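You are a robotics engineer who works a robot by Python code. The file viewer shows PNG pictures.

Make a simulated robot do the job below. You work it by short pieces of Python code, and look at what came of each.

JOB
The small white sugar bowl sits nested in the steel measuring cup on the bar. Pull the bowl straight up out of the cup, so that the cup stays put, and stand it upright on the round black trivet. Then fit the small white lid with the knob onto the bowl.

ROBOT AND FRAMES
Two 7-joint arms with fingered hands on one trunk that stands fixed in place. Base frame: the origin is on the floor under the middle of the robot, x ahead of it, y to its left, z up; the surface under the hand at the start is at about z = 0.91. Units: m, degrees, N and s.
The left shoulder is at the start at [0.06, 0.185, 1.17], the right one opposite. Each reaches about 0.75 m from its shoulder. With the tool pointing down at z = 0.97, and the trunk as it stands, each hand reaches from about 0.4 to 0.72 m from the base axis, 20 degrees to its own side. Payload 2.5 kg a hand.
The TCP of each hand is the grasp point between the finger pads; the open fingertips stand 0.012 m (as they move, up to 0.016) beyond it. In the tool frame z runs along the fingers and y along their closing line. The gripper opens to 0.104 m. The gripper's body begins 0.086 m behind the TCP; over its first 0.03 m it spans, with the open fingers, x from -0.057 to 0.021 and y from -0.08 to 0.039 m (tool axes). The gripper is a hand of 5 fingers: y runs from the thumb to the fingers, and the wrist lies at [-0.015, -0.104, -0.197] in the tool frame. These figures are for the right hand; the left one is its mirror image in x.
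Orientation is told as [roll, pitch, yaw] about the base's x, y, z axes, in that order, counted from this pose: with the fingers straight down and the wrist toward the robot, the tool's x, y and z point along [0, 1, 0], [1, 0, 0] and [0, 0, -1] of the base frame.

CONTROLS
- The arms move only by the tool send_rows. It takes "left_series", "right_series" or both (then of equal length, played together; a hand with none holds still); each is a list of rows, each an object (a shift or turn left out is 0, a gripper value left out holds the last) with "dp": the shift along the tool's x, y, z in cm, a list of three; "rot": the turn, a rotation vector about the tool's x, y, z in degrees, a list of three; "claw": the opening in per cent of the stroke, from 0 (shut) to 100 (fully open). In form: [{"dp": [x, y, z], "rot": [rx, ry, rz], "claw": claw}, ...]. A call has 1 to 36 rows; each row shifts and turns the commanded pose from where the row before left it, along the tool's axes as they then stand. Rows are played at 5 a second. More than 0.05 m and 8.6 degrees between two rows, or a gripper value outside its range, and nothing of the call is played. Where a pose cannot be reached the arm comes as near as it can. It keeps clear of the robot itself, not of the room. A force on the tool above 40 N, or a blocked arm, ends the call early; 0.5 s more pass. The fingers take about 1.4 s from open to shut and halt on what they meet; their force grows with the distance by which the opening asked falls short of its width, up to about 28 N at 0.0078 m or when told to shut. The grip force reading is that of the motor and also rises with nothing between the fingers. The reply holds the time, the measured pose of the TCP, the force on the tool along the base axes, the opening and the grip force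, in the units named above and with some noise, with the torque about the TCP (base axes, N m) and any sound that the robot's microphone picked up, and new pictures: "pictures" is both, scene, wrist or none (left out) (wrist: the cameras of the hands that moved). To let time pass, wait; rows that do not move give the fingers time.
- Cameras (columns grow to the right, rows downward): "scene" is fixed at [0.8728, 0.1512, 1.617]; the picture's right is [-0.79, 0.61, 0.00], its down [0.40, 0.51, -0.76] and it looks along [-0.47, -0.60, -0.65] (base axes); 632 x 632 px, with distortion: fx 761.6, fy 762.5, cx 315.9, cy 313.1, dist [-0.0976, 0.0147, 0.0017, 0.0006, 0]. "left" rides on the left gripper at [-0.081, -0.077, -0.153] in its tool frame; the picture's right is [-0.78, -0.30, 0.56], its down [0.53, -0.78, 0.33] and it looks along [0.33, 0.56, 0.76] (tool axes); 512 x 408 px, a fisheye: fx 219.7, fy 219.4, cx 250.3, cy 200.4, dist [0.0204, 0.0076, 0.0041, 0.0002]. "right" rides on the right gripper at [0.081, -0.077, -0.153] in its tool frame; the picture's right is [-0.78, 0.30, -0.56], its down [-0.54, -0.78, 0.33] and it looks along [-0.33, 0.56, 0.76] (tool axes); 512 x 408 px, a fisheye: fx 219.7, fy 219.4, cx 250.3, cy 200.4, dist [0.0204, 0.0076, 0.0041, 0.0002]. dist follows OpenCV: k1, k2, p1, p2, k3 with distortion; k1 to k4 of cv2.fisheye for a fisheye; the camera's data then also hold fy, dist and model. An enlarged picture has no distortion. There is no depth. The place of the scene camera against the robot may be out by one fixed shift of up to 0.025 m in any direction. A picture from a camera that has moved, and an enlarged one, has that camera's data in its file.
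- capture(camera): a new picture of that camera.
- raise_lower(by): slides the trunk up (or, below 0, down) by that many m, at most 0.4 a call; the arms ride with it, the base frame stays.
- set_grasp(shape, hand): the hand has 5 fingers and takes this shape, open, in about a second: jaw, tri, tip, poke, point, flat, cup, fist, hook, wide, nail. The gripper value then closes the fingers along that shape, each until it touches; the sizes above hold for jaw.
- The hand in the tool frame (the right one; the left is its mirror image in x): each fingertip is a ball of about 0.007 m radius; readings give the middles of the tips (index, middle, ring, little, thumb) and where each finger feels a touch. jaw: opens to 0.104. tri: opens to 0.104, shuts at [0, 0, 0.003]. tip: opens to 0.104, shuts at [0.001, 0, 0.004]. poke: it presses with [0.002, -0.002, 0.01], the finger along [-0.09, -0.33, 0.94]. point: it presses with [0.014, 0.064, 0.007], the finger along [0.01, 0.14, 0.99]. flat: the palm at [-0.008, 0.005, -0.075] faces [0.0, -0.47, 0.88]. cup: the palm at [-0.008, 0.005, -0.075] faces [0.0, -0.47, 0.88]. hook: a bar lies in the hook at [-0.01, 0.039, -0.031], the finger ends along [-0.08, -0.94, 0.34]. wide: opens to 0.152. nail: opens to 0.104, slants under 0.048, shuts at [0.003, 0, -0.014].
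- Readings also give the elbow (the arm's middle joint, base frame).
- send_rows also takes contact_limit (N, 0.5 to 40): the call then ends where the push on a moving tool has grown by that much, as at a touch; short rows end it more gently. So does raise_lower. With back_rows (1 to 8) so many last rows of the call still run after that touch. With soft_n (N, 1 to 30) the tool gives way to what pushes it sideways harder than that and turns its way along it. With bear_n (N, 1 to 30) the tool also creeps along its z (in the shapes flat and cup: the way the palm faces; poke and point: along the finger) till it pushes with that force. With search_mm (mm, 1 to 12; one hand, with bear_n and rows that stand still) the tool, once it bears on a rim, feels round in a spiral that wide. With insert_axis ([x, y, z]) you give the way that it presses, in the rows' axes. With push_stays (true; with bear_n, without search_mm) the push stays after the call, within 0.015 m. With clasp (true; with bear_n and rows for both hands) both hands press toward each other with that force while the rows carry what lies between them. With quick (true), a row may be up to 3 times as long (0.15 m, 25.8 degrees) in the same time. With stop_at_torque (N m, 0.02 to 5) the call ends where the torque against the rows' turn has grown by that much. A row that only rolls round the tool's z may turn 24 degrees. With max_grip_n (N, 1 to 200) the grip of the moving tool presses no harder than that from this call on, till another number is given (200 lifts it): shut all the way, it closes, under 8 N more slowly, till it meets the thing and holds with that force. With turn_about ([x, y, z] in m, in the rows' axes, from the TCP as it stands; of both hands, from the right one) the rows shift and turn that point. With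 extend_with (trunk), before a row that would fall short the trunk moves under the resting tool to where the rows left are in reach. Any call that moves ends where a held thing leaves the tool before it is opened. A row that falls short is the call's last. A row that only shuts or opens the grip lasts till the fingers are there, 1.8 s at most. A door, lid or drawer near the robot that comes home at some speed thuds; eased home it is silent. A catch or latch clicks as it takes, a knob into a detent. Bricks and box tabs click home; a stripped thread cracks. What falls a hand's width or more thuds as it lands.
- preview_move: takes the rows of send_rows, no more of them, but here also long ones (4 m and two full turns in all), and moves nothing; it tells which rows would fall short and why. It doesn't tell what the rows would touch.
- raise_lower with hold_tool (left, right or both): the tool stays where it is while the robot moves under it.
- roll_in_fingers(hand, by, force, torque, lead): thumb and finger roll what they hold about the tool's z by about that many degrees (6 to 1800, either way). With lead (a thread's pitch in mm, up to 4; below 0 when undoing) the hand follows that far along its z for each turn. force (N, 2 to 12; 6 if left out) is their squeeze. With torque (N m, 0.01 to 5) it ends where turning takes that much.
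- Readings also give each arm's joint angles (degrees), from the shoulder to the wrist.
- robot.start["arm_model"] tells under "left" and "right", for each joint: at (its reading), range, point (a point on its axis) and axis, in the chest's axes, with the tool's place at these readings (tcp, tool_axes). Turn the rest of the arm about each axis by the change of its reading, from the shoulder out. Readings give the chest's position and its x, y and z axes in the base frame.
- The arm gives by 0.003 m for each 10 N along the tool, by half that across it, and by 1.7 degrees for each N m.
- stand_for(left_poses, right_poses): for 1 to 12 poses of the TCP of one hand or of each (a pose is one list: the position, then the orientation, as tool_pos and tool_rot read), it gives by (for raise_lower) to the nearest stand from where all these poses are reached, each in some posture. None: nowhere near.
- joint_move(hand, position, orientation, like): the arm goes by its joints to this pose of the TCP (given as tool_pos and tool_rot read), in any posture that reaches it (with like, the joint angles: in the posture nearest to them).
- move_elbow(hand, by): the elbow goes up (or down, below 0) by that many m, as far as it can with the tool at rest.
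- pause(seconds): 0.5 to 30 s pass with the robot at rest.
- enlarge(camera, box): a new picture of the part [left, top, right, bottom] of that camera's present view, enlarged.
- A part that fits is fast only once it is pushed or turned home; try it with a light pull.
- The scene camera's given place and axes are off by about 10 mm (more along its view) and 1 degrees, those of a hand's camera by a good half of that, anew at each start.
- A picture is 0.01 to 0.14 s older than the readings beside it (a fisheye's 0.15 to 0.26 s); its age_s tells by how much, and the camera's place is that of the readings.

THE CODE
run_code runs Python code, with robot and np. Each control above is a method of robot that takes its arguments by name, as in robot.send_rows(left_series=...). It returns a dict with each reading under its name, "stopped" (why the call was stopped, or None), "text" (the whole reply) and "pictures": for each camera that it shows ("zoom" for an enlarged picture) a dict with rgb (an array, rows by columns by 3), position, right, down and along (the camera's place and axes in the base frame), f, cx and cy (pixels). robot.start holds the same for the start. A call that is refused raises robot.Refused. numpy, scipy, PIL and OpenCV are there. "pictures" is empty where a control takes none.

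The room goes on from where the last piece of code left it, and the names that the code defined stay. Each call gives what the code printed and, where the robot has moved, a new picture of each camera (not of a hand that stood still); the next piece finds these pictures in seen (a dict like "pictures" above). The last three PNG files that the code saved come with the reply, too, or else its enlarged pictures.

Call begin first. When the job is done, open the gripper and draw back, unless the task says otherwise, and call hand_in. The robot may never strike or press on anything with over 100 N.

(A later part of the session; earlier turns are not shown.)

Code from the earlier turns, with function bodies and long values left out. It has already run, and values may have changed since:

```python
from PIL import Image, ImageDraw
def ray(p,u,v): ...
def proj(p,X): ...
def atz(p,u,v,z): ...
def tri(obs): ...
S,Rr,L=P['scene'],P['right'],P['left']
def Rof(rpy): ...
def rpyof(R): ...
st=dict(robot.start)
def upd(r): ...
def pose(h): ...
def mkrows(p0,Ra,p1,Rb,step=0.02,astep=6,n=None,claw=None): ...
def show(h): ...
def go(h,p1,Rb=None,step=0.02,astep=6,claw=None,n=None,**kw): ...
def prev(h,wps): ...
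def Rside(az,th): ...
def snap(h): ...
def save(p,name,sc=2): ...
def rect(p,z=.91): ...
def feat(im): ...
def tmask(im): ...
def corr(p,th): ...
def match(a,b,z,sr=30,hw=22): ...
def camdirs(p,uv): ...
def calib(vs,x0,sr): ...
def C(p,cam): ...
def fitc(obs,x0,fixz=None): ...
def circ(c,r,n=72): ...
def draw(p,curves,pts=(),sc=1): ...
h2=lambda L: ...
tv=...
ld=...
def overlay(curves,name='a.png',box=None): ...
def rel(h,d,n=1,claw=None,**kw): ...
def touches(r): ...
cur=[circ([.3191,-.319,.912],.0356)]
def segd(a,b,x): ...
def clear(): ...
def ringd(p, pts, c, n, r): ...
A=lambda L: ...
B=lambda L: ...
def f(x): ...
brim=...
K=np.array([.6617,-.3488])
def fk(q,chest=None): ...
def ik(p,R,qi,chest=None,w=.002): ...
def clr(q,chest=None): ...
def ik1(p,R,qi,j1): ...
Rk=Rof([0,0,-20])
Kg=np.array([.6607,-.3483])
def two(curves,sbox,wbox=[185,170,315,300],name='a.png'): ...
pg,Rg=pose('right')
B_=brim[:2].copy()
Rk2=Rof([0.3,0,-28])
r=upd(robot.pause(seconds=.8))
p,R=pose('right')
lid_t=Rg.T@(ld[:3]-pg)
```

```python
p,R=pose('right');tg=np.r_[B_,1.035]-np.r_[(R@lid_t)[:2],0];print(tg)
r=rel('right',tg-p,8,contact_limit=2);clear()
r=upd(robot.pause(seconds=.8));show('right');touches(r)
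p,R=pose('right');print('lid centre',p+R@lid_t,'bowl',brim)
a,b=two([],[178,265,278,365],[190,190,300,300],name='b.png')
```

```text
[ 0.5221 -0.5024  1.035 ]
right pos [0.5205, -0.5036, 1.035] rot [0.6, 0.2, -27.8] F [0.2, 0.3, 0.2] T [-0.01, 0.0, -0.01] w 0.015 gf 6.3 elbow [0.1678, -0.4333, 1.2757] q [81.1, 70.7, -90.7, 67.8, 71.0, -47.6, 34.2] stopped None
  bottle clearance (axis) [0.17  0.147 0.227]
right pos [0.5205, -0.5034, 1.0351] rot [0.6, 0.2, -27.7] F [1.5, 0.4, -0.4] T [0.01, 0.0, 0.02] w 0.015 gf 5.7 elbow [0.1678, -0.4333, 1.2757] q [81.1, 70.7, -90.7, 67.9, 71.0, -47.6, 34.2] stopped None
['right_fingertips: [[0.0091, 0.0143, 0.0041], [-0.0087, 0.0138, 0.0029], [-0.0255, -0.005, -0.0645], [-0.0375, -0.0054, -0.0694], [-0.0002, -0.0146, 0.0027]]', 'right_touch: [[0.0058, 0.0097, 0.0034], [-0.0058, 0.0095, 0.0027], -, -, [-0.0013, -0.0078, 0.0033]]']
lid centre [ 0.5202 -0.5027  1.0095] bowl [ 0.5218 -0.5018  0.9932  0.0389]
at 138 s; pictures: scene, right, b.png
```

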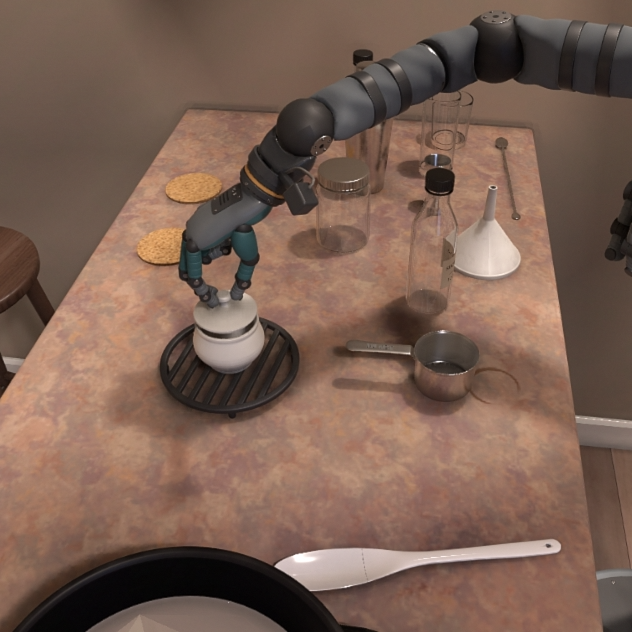

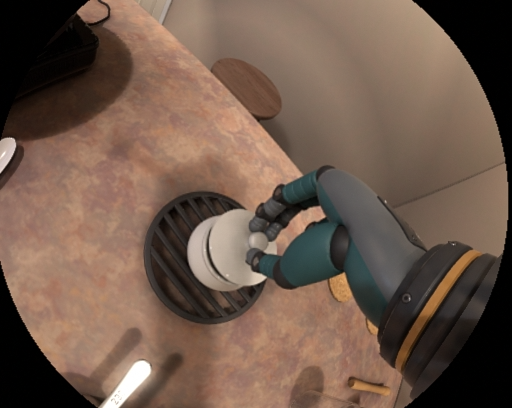

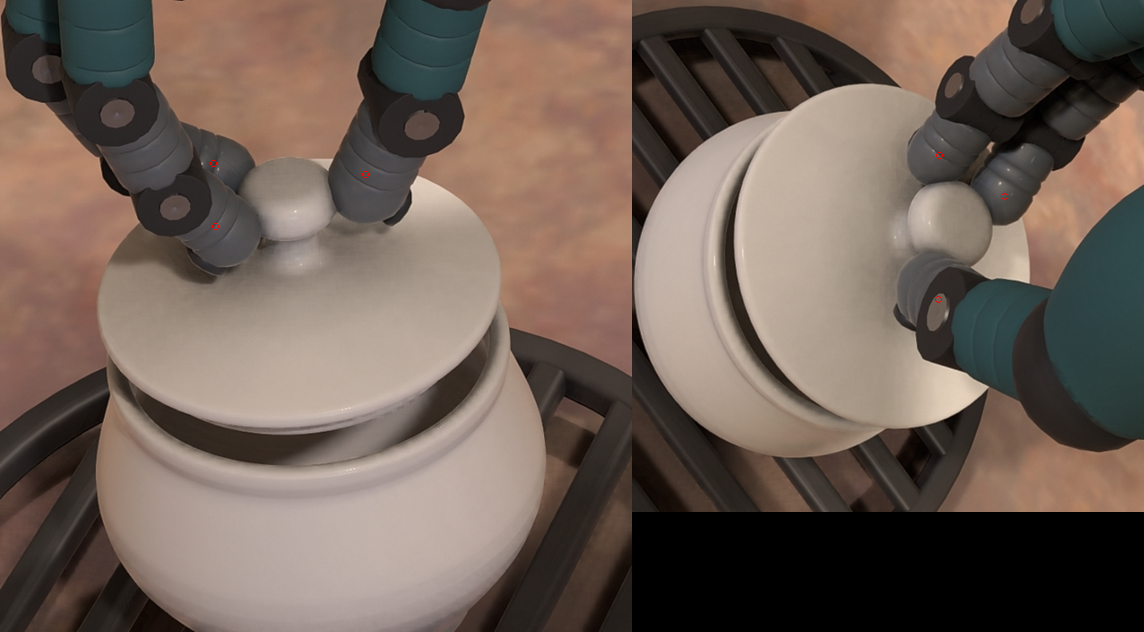

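```python
W=lambda L:[(u-632,v) for u,v in L]
l1=fitc([(a,[(97,310),(130,232),(460,203),(501,275),(450,372),(280,428),(160,400)]),(b,W([(734,225),(775,127),(868,84),(790,381),(895,428),(1030,270)]))],[.521,-.502,1.01,.039])
b1=fitc([(a,[(107,365),(511,335),(290,481),(170,451),(440,433)]),(b,W([(707,245),(730,340),(790,410),(725,172)]))],[.521,-.502,.993,.039])
im=Image.new('RGB',(1144,632));cu=[circ(l1[:3],l1[3]),circ(b1[:3],b1[3])];im.paste(draw(a,cu),(0,0));im.paste(draw(b,cu),(632,0));im.save('a.png');print(b1-l1)
```

```text
[ 0.5216 -0.5033  1.0067  0.0392] [-1.2 -0.6  0.9  0.4  0.7  1.1  0.  -0.4 -0.2  0.4 -1.2 -1.2  1.3]
[ 0.5215 -0.5021  0.9934  0.0384] [-0.2  1.6  0.9 -0.3 -0.2 -0.3 -1.2 -0.7  0.4]
[-0.0001  0.0012 -0.0134 -0.0008]
at 138 s; pictures: a.png
```

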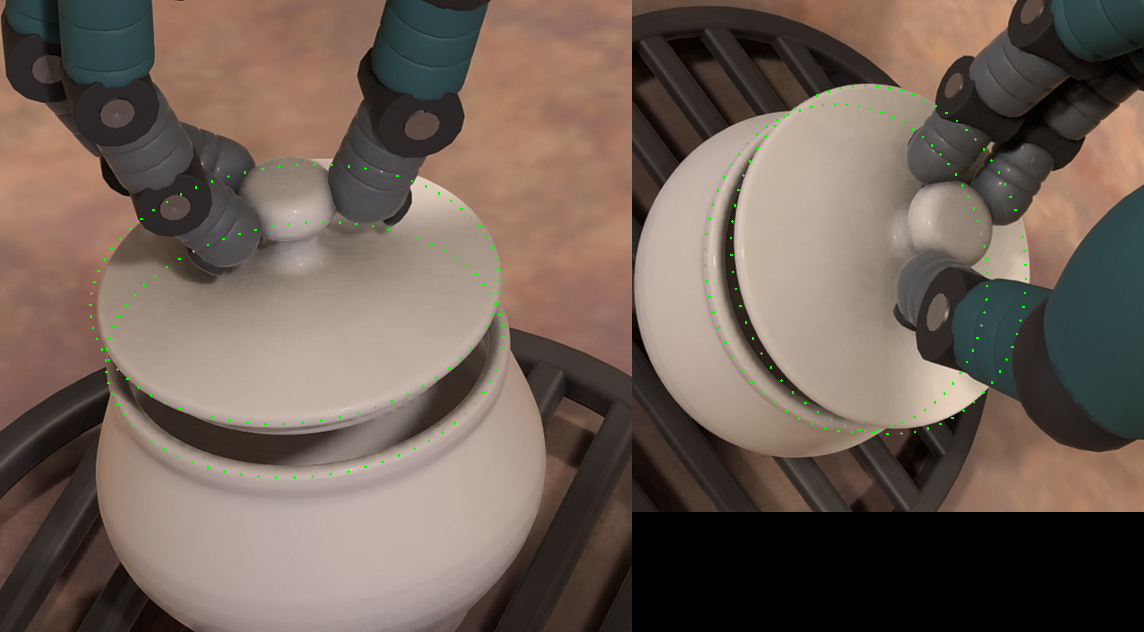

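```python
r=rel('right',[.0007,.0011,-.002],2)
r=rel('right',[0,0,-.014],14,contact_limit=2);touches(r)
r=upd(robot.pause(seconds=.8));show('right');touches(r);print(r['right_mean force'])
a,b=two([],[178,265,278,365],[190,190,300,300],name='b.png')
```

```text
right pos [0.522, -0.5007, 1.0316] rot [0.6, 0.2, -27.7] F [0.1, -0.2, -0.2] T [0.0, 0.0, 0.01] w 0.015 gf 6.3 elbow [0.1664, -0.4348, 1.2733] q [80.9, 70.5, -90.7, 68.0, 70.6, -47.5, 34.8] stopped None
right pos [0.5212, -0.5022, 1.0215] rot [0.6, 0.2, -27.7] F [-1.0, -0.1, 1.0] T [-0.01, -0.01, 0.04] w 0.0155 gf 6.0 elbow [0.1676, -0.4287, 1.2703] q [79.2, 70.0, -90.9, 67.1, 70.7, -45.6, 35.0] stopped stopped in row 14 (right hand): the force on the tool changed by as much as was asked; the commanded pose now lies on the row's line, as far along as the tool got
['right_fingertips: [[0.0091, 0.0143, 0.0041], [-0.0087, 0.0138, 0.0029], [-0.0248, -0.0038, -0.0651], [-0.0375, -0.0054, -0.0694], [0.0015, -0.0142, 0.003]]', 'right_touch: [[0.0053, 0.0092, 0.0042], [-0.0063, 0.0089, 0.0027], -, -, [0.0012, -0.0077, 0.0036]]', "stopped in row 14 (right hand): the force on the tool changed by as much as was asked; the commanded pose now lies on the row's line, as far along as the tool got"]
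right pos [0.5212, -0.5022, 1.0215] rot [0.6, 0.2, -27.7] F [-1.0, -0.5, 1.0] T [-0.03, -0.01, -0.02] w 0.0155 gf 6.3 elbow [0.1676, -0.4287, 1.2703] q [79.2, 70.0, -90.9, 67.1, 70.6, -45.6, 35.0] stopped None
['right_fingertips: [[0.0091, 0.0143, 0.0041], [-0.0087, 0.0138, 0.0029], [-0.0248, -0.0038, -0.0651], [-0.0375, -0.0054, -0.0694], [0.0015, -0.0142, 0.003]]', 'right_touch: [[0.0053, 0.0089, 0.0042], [-0.0061, 0.0092, 0.0031], -, -, [0.0012, -0.0083, 0.0031]]']
[-0.39, 0.03, 0.89]
at 143 s; pictures: scene, right, b.png
```

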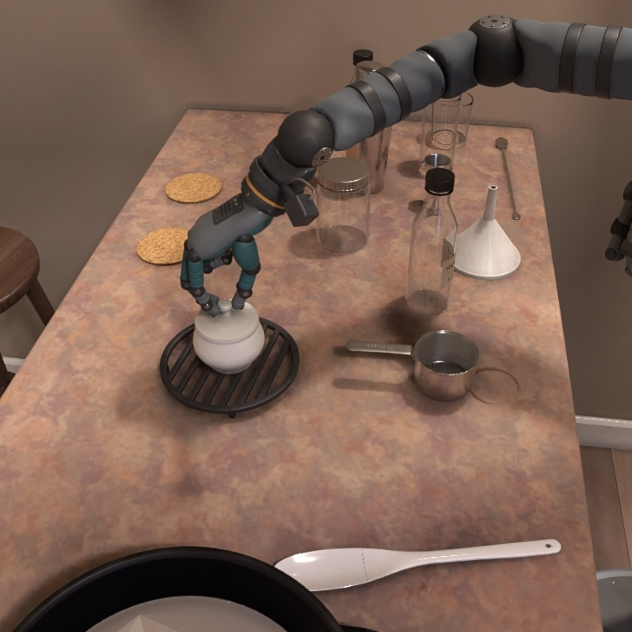

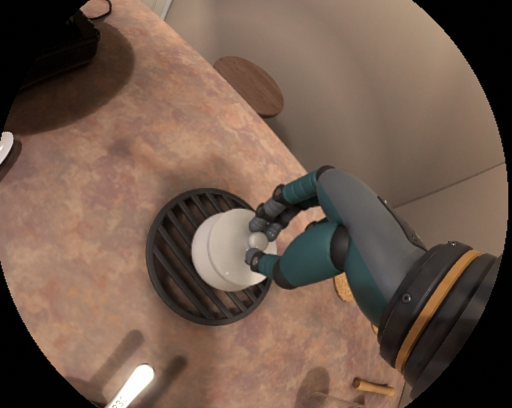

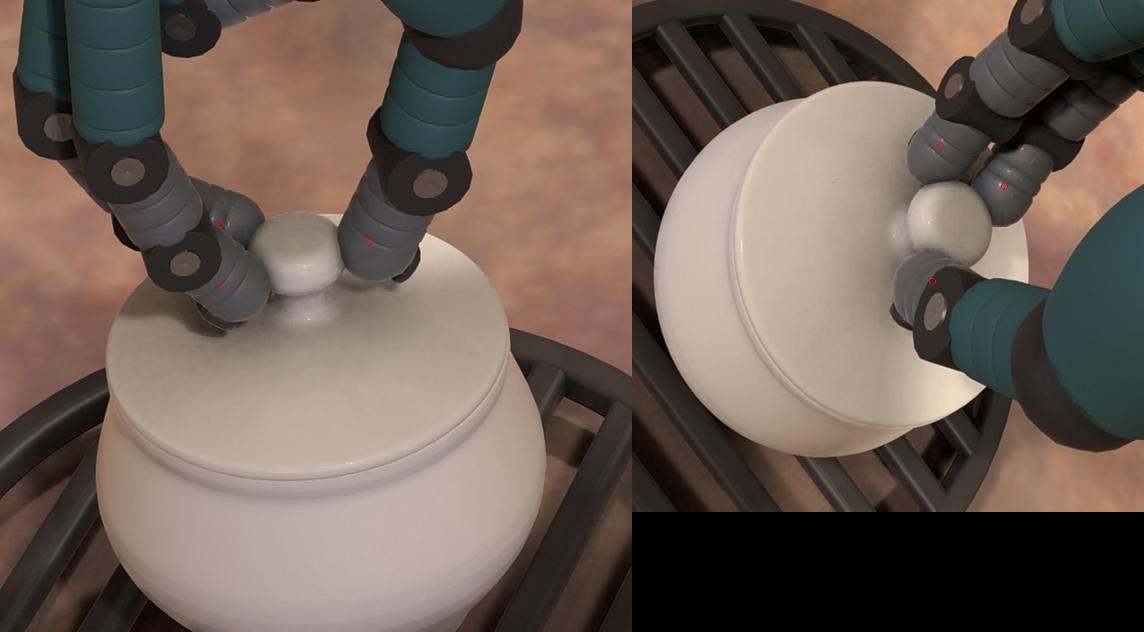

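```python
r=upd(robot.send_rows(right_series=[{'dp':[0,0,0]}]*6,bear_n=4));show('right');touches(r)
r=upd(robot.send_rows(right_series=[{'claw':c} for c in(12,16,20,25,31,38,45)]));show('right');touches(r)
r=rel('right',[0,0,.03],6);touches(r)
r=rel('right',[0,0,.06],5);clear()
r=upd(robot.pause(seconds=1))
a,b=two([],[178,275,278,375],[150,190,270,310],name='b.png')
```

```text
right pos [0.5212, -0.5021, 1.0211] rot [0.7, 0.1, -27.8] F [-0.3, 1.2, 3.4] T [-0.02, 0.03, 0.03] w 0.0149 gf 6.1 elbow [0.1676, -0.4309, 1.2719] q [79.0, 70.0, -90.8, 67.0, 70.7, -45.4, 35.0] stopped None
['right_fingertips: [[0.0091, 0.0143, 0.0041], [-0.0097, 0.0138, 0.0041], [-0.0248, -0.0038, -0.0651], [-0.0375, -0.0054, -0.0694], [0.0006, -0.0134, 0.0026]]', 'right_touch: [[0.0057, 0.0087, 0.0041], [-0.0062, 0.0087, 0.0035], -, -, [0.002, -0.0084, 0.0023]]']
right pos [0.5212, -0.5004, 1.0188] rot [0.6, 0.2, -27.7] F [-0.8, -0.2, -0.4] T [0.01, -0.03, 0.0] w 0.0455 gf 0.1 elbow [0.1676, -0.4309, 1.2719] q [78.9, 69.9, -90.9, 67.1, 70.5, -45.3, 35.3] stopped None
['right_fingertips: [[0.0081, 0.0289, 0.0037], [-0.0094, 0.031, 0.004], [-0.0244, -0.0067, -0.0558], [-0.0356, -0.0085, -0.0625], [-0.0001, -0.0308, 0.0025]]']
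right pos [0.5226, -0.5011, 1.0466] rot [0.6, 0.2, -27.7] F [-0.1, 0.4, -0.4] T [-0.03, 0.02, 0.03] w 0.0457 gf 0.0 elbow [0.1663, -0.4345, 1.277] q [82.0, 71.1, -89.0, 68.8, 70.7, -50.1, 33.7] stopped None
['right_fingertips: [[0.0081, 0.0289, 0.0037], [-0.0094, 0.031, 0.004], [-0.0244, -0.0067, -0.0558], [-0.0356, -0.0085, -0.0625], [-0.0001, -0.0308, 0.0025]]']
right pos [0.5212, -0.5013, 1.109] rot [0.6, 0.2, -27.7] F [0.4, 0.5, 0.9] T [0.01, -0.01, -0.02] w 0.0457 gf 0.0 elbow [0.1642, -0.438, 1.2911] q [88.7, 71.9, -84.7, 70.2, 71.0, -60.4, 30.2] stopped None
  bottle clearance (axis) [0.185 0.178 0.262]
at 151 s; pictures: scene, right, b.png
```

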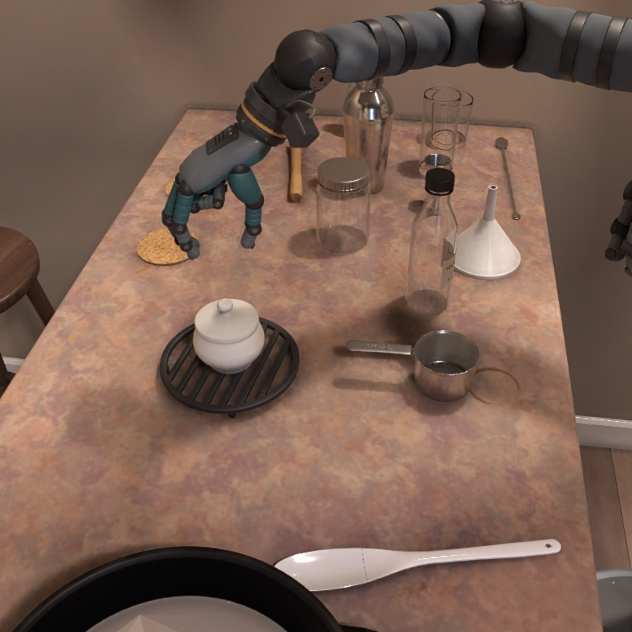

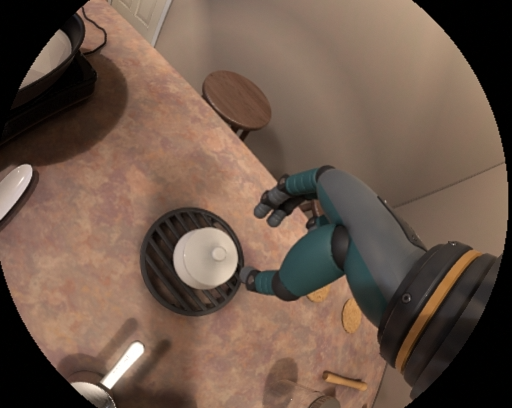

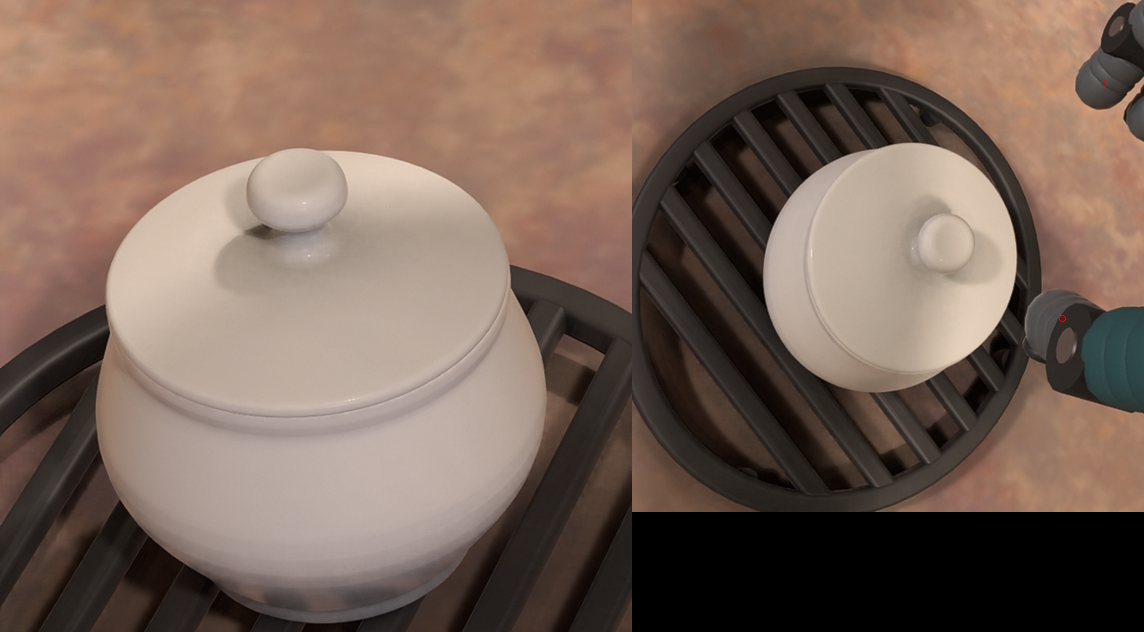

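```python
go('right',[.50,-.43,1.24],Rof([0,0,-20]),step=.02,astep=3,claw=100);clear()
r=upd(robot.pause(seconds=2))
fin=robot.capture(camera='scene')['pictures']['scene']
Image.fromarray(np.hstack([S['rgb'],fin['rgb']])).save('a.png')
zc=C(robot.enlarge(camera='scene',box=[340,270,520,450])['pictures']['zoom'],'scene')
zb=C(robot.enlarge(camera='scene',box=[145,270,315,440])['pictures']['zoom'],'scene')
Image.fromarray(np.hstack([draw(zc,cur),draw(zb,[circ(tv[:3],tv[3])])])).save('b.png')
```

```text
right pos [0.5011, -0.428, 1.2376] rot [-0.4, -0.1, -20.3] F [-1.2, -0.4, 0.1] T [0.02, -0.01, -0.03] w 0.103 gf 0.0 elbow [0.166, -0.4326, 1.3256] q [104.4, 70.2, -78.3, 82.3, 71.7, -83.7, 29.6] stopped None
  bottle clearance (axis) [0.218 0.218 0.301]
at 155 s; pictures: scene, right, a.png, b.png
```

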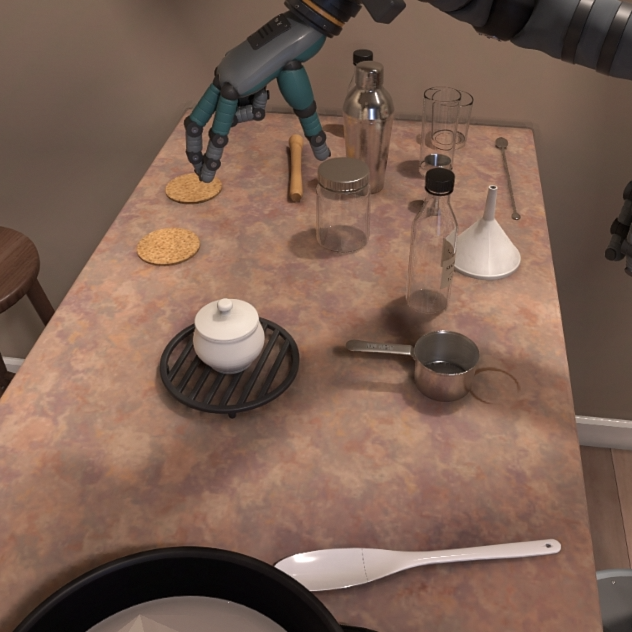

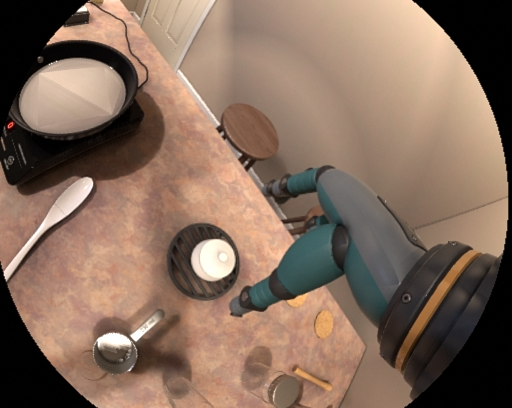

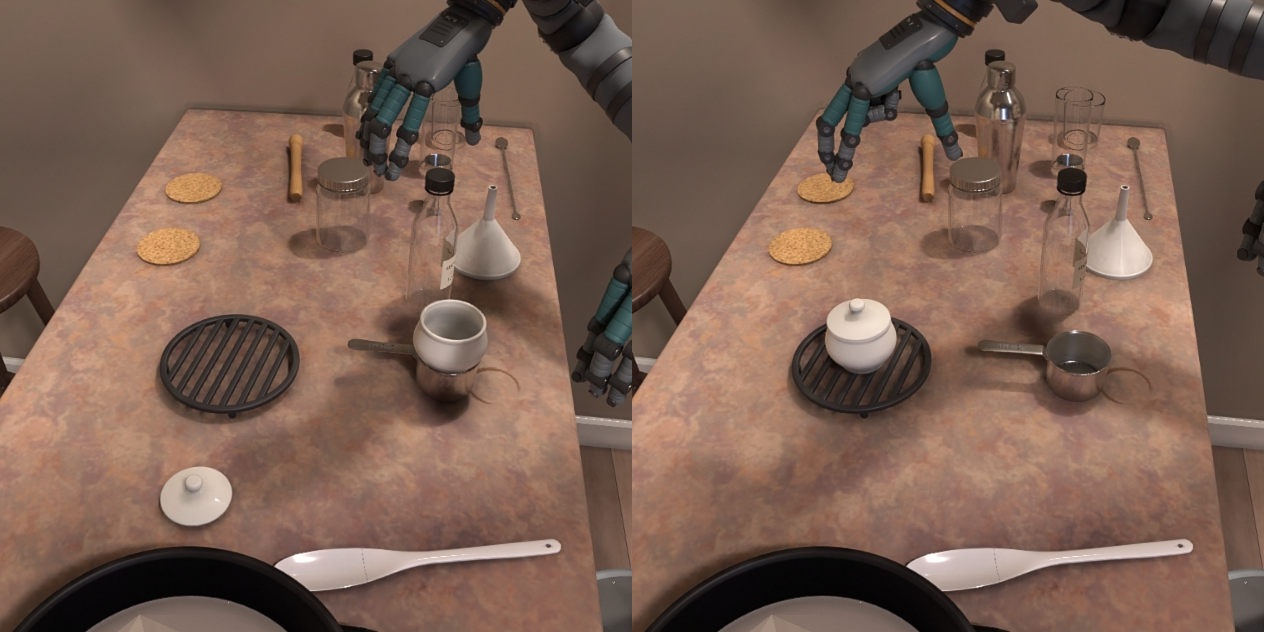

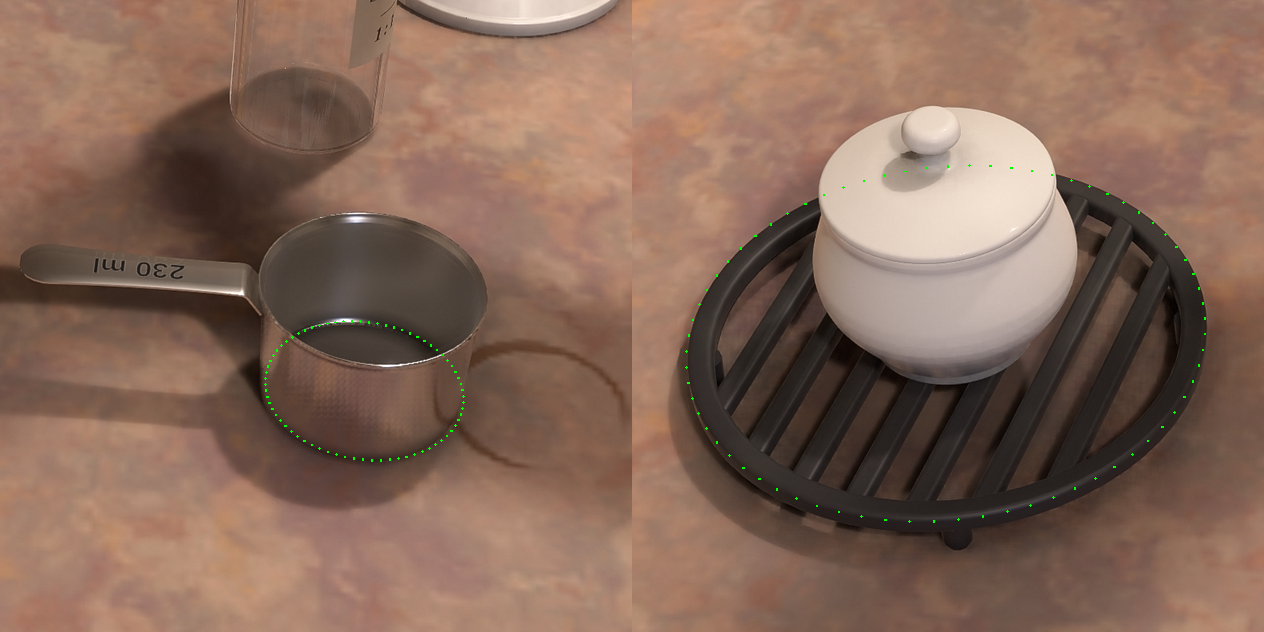

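Request:
hand_in()

```text
Handed in.
```

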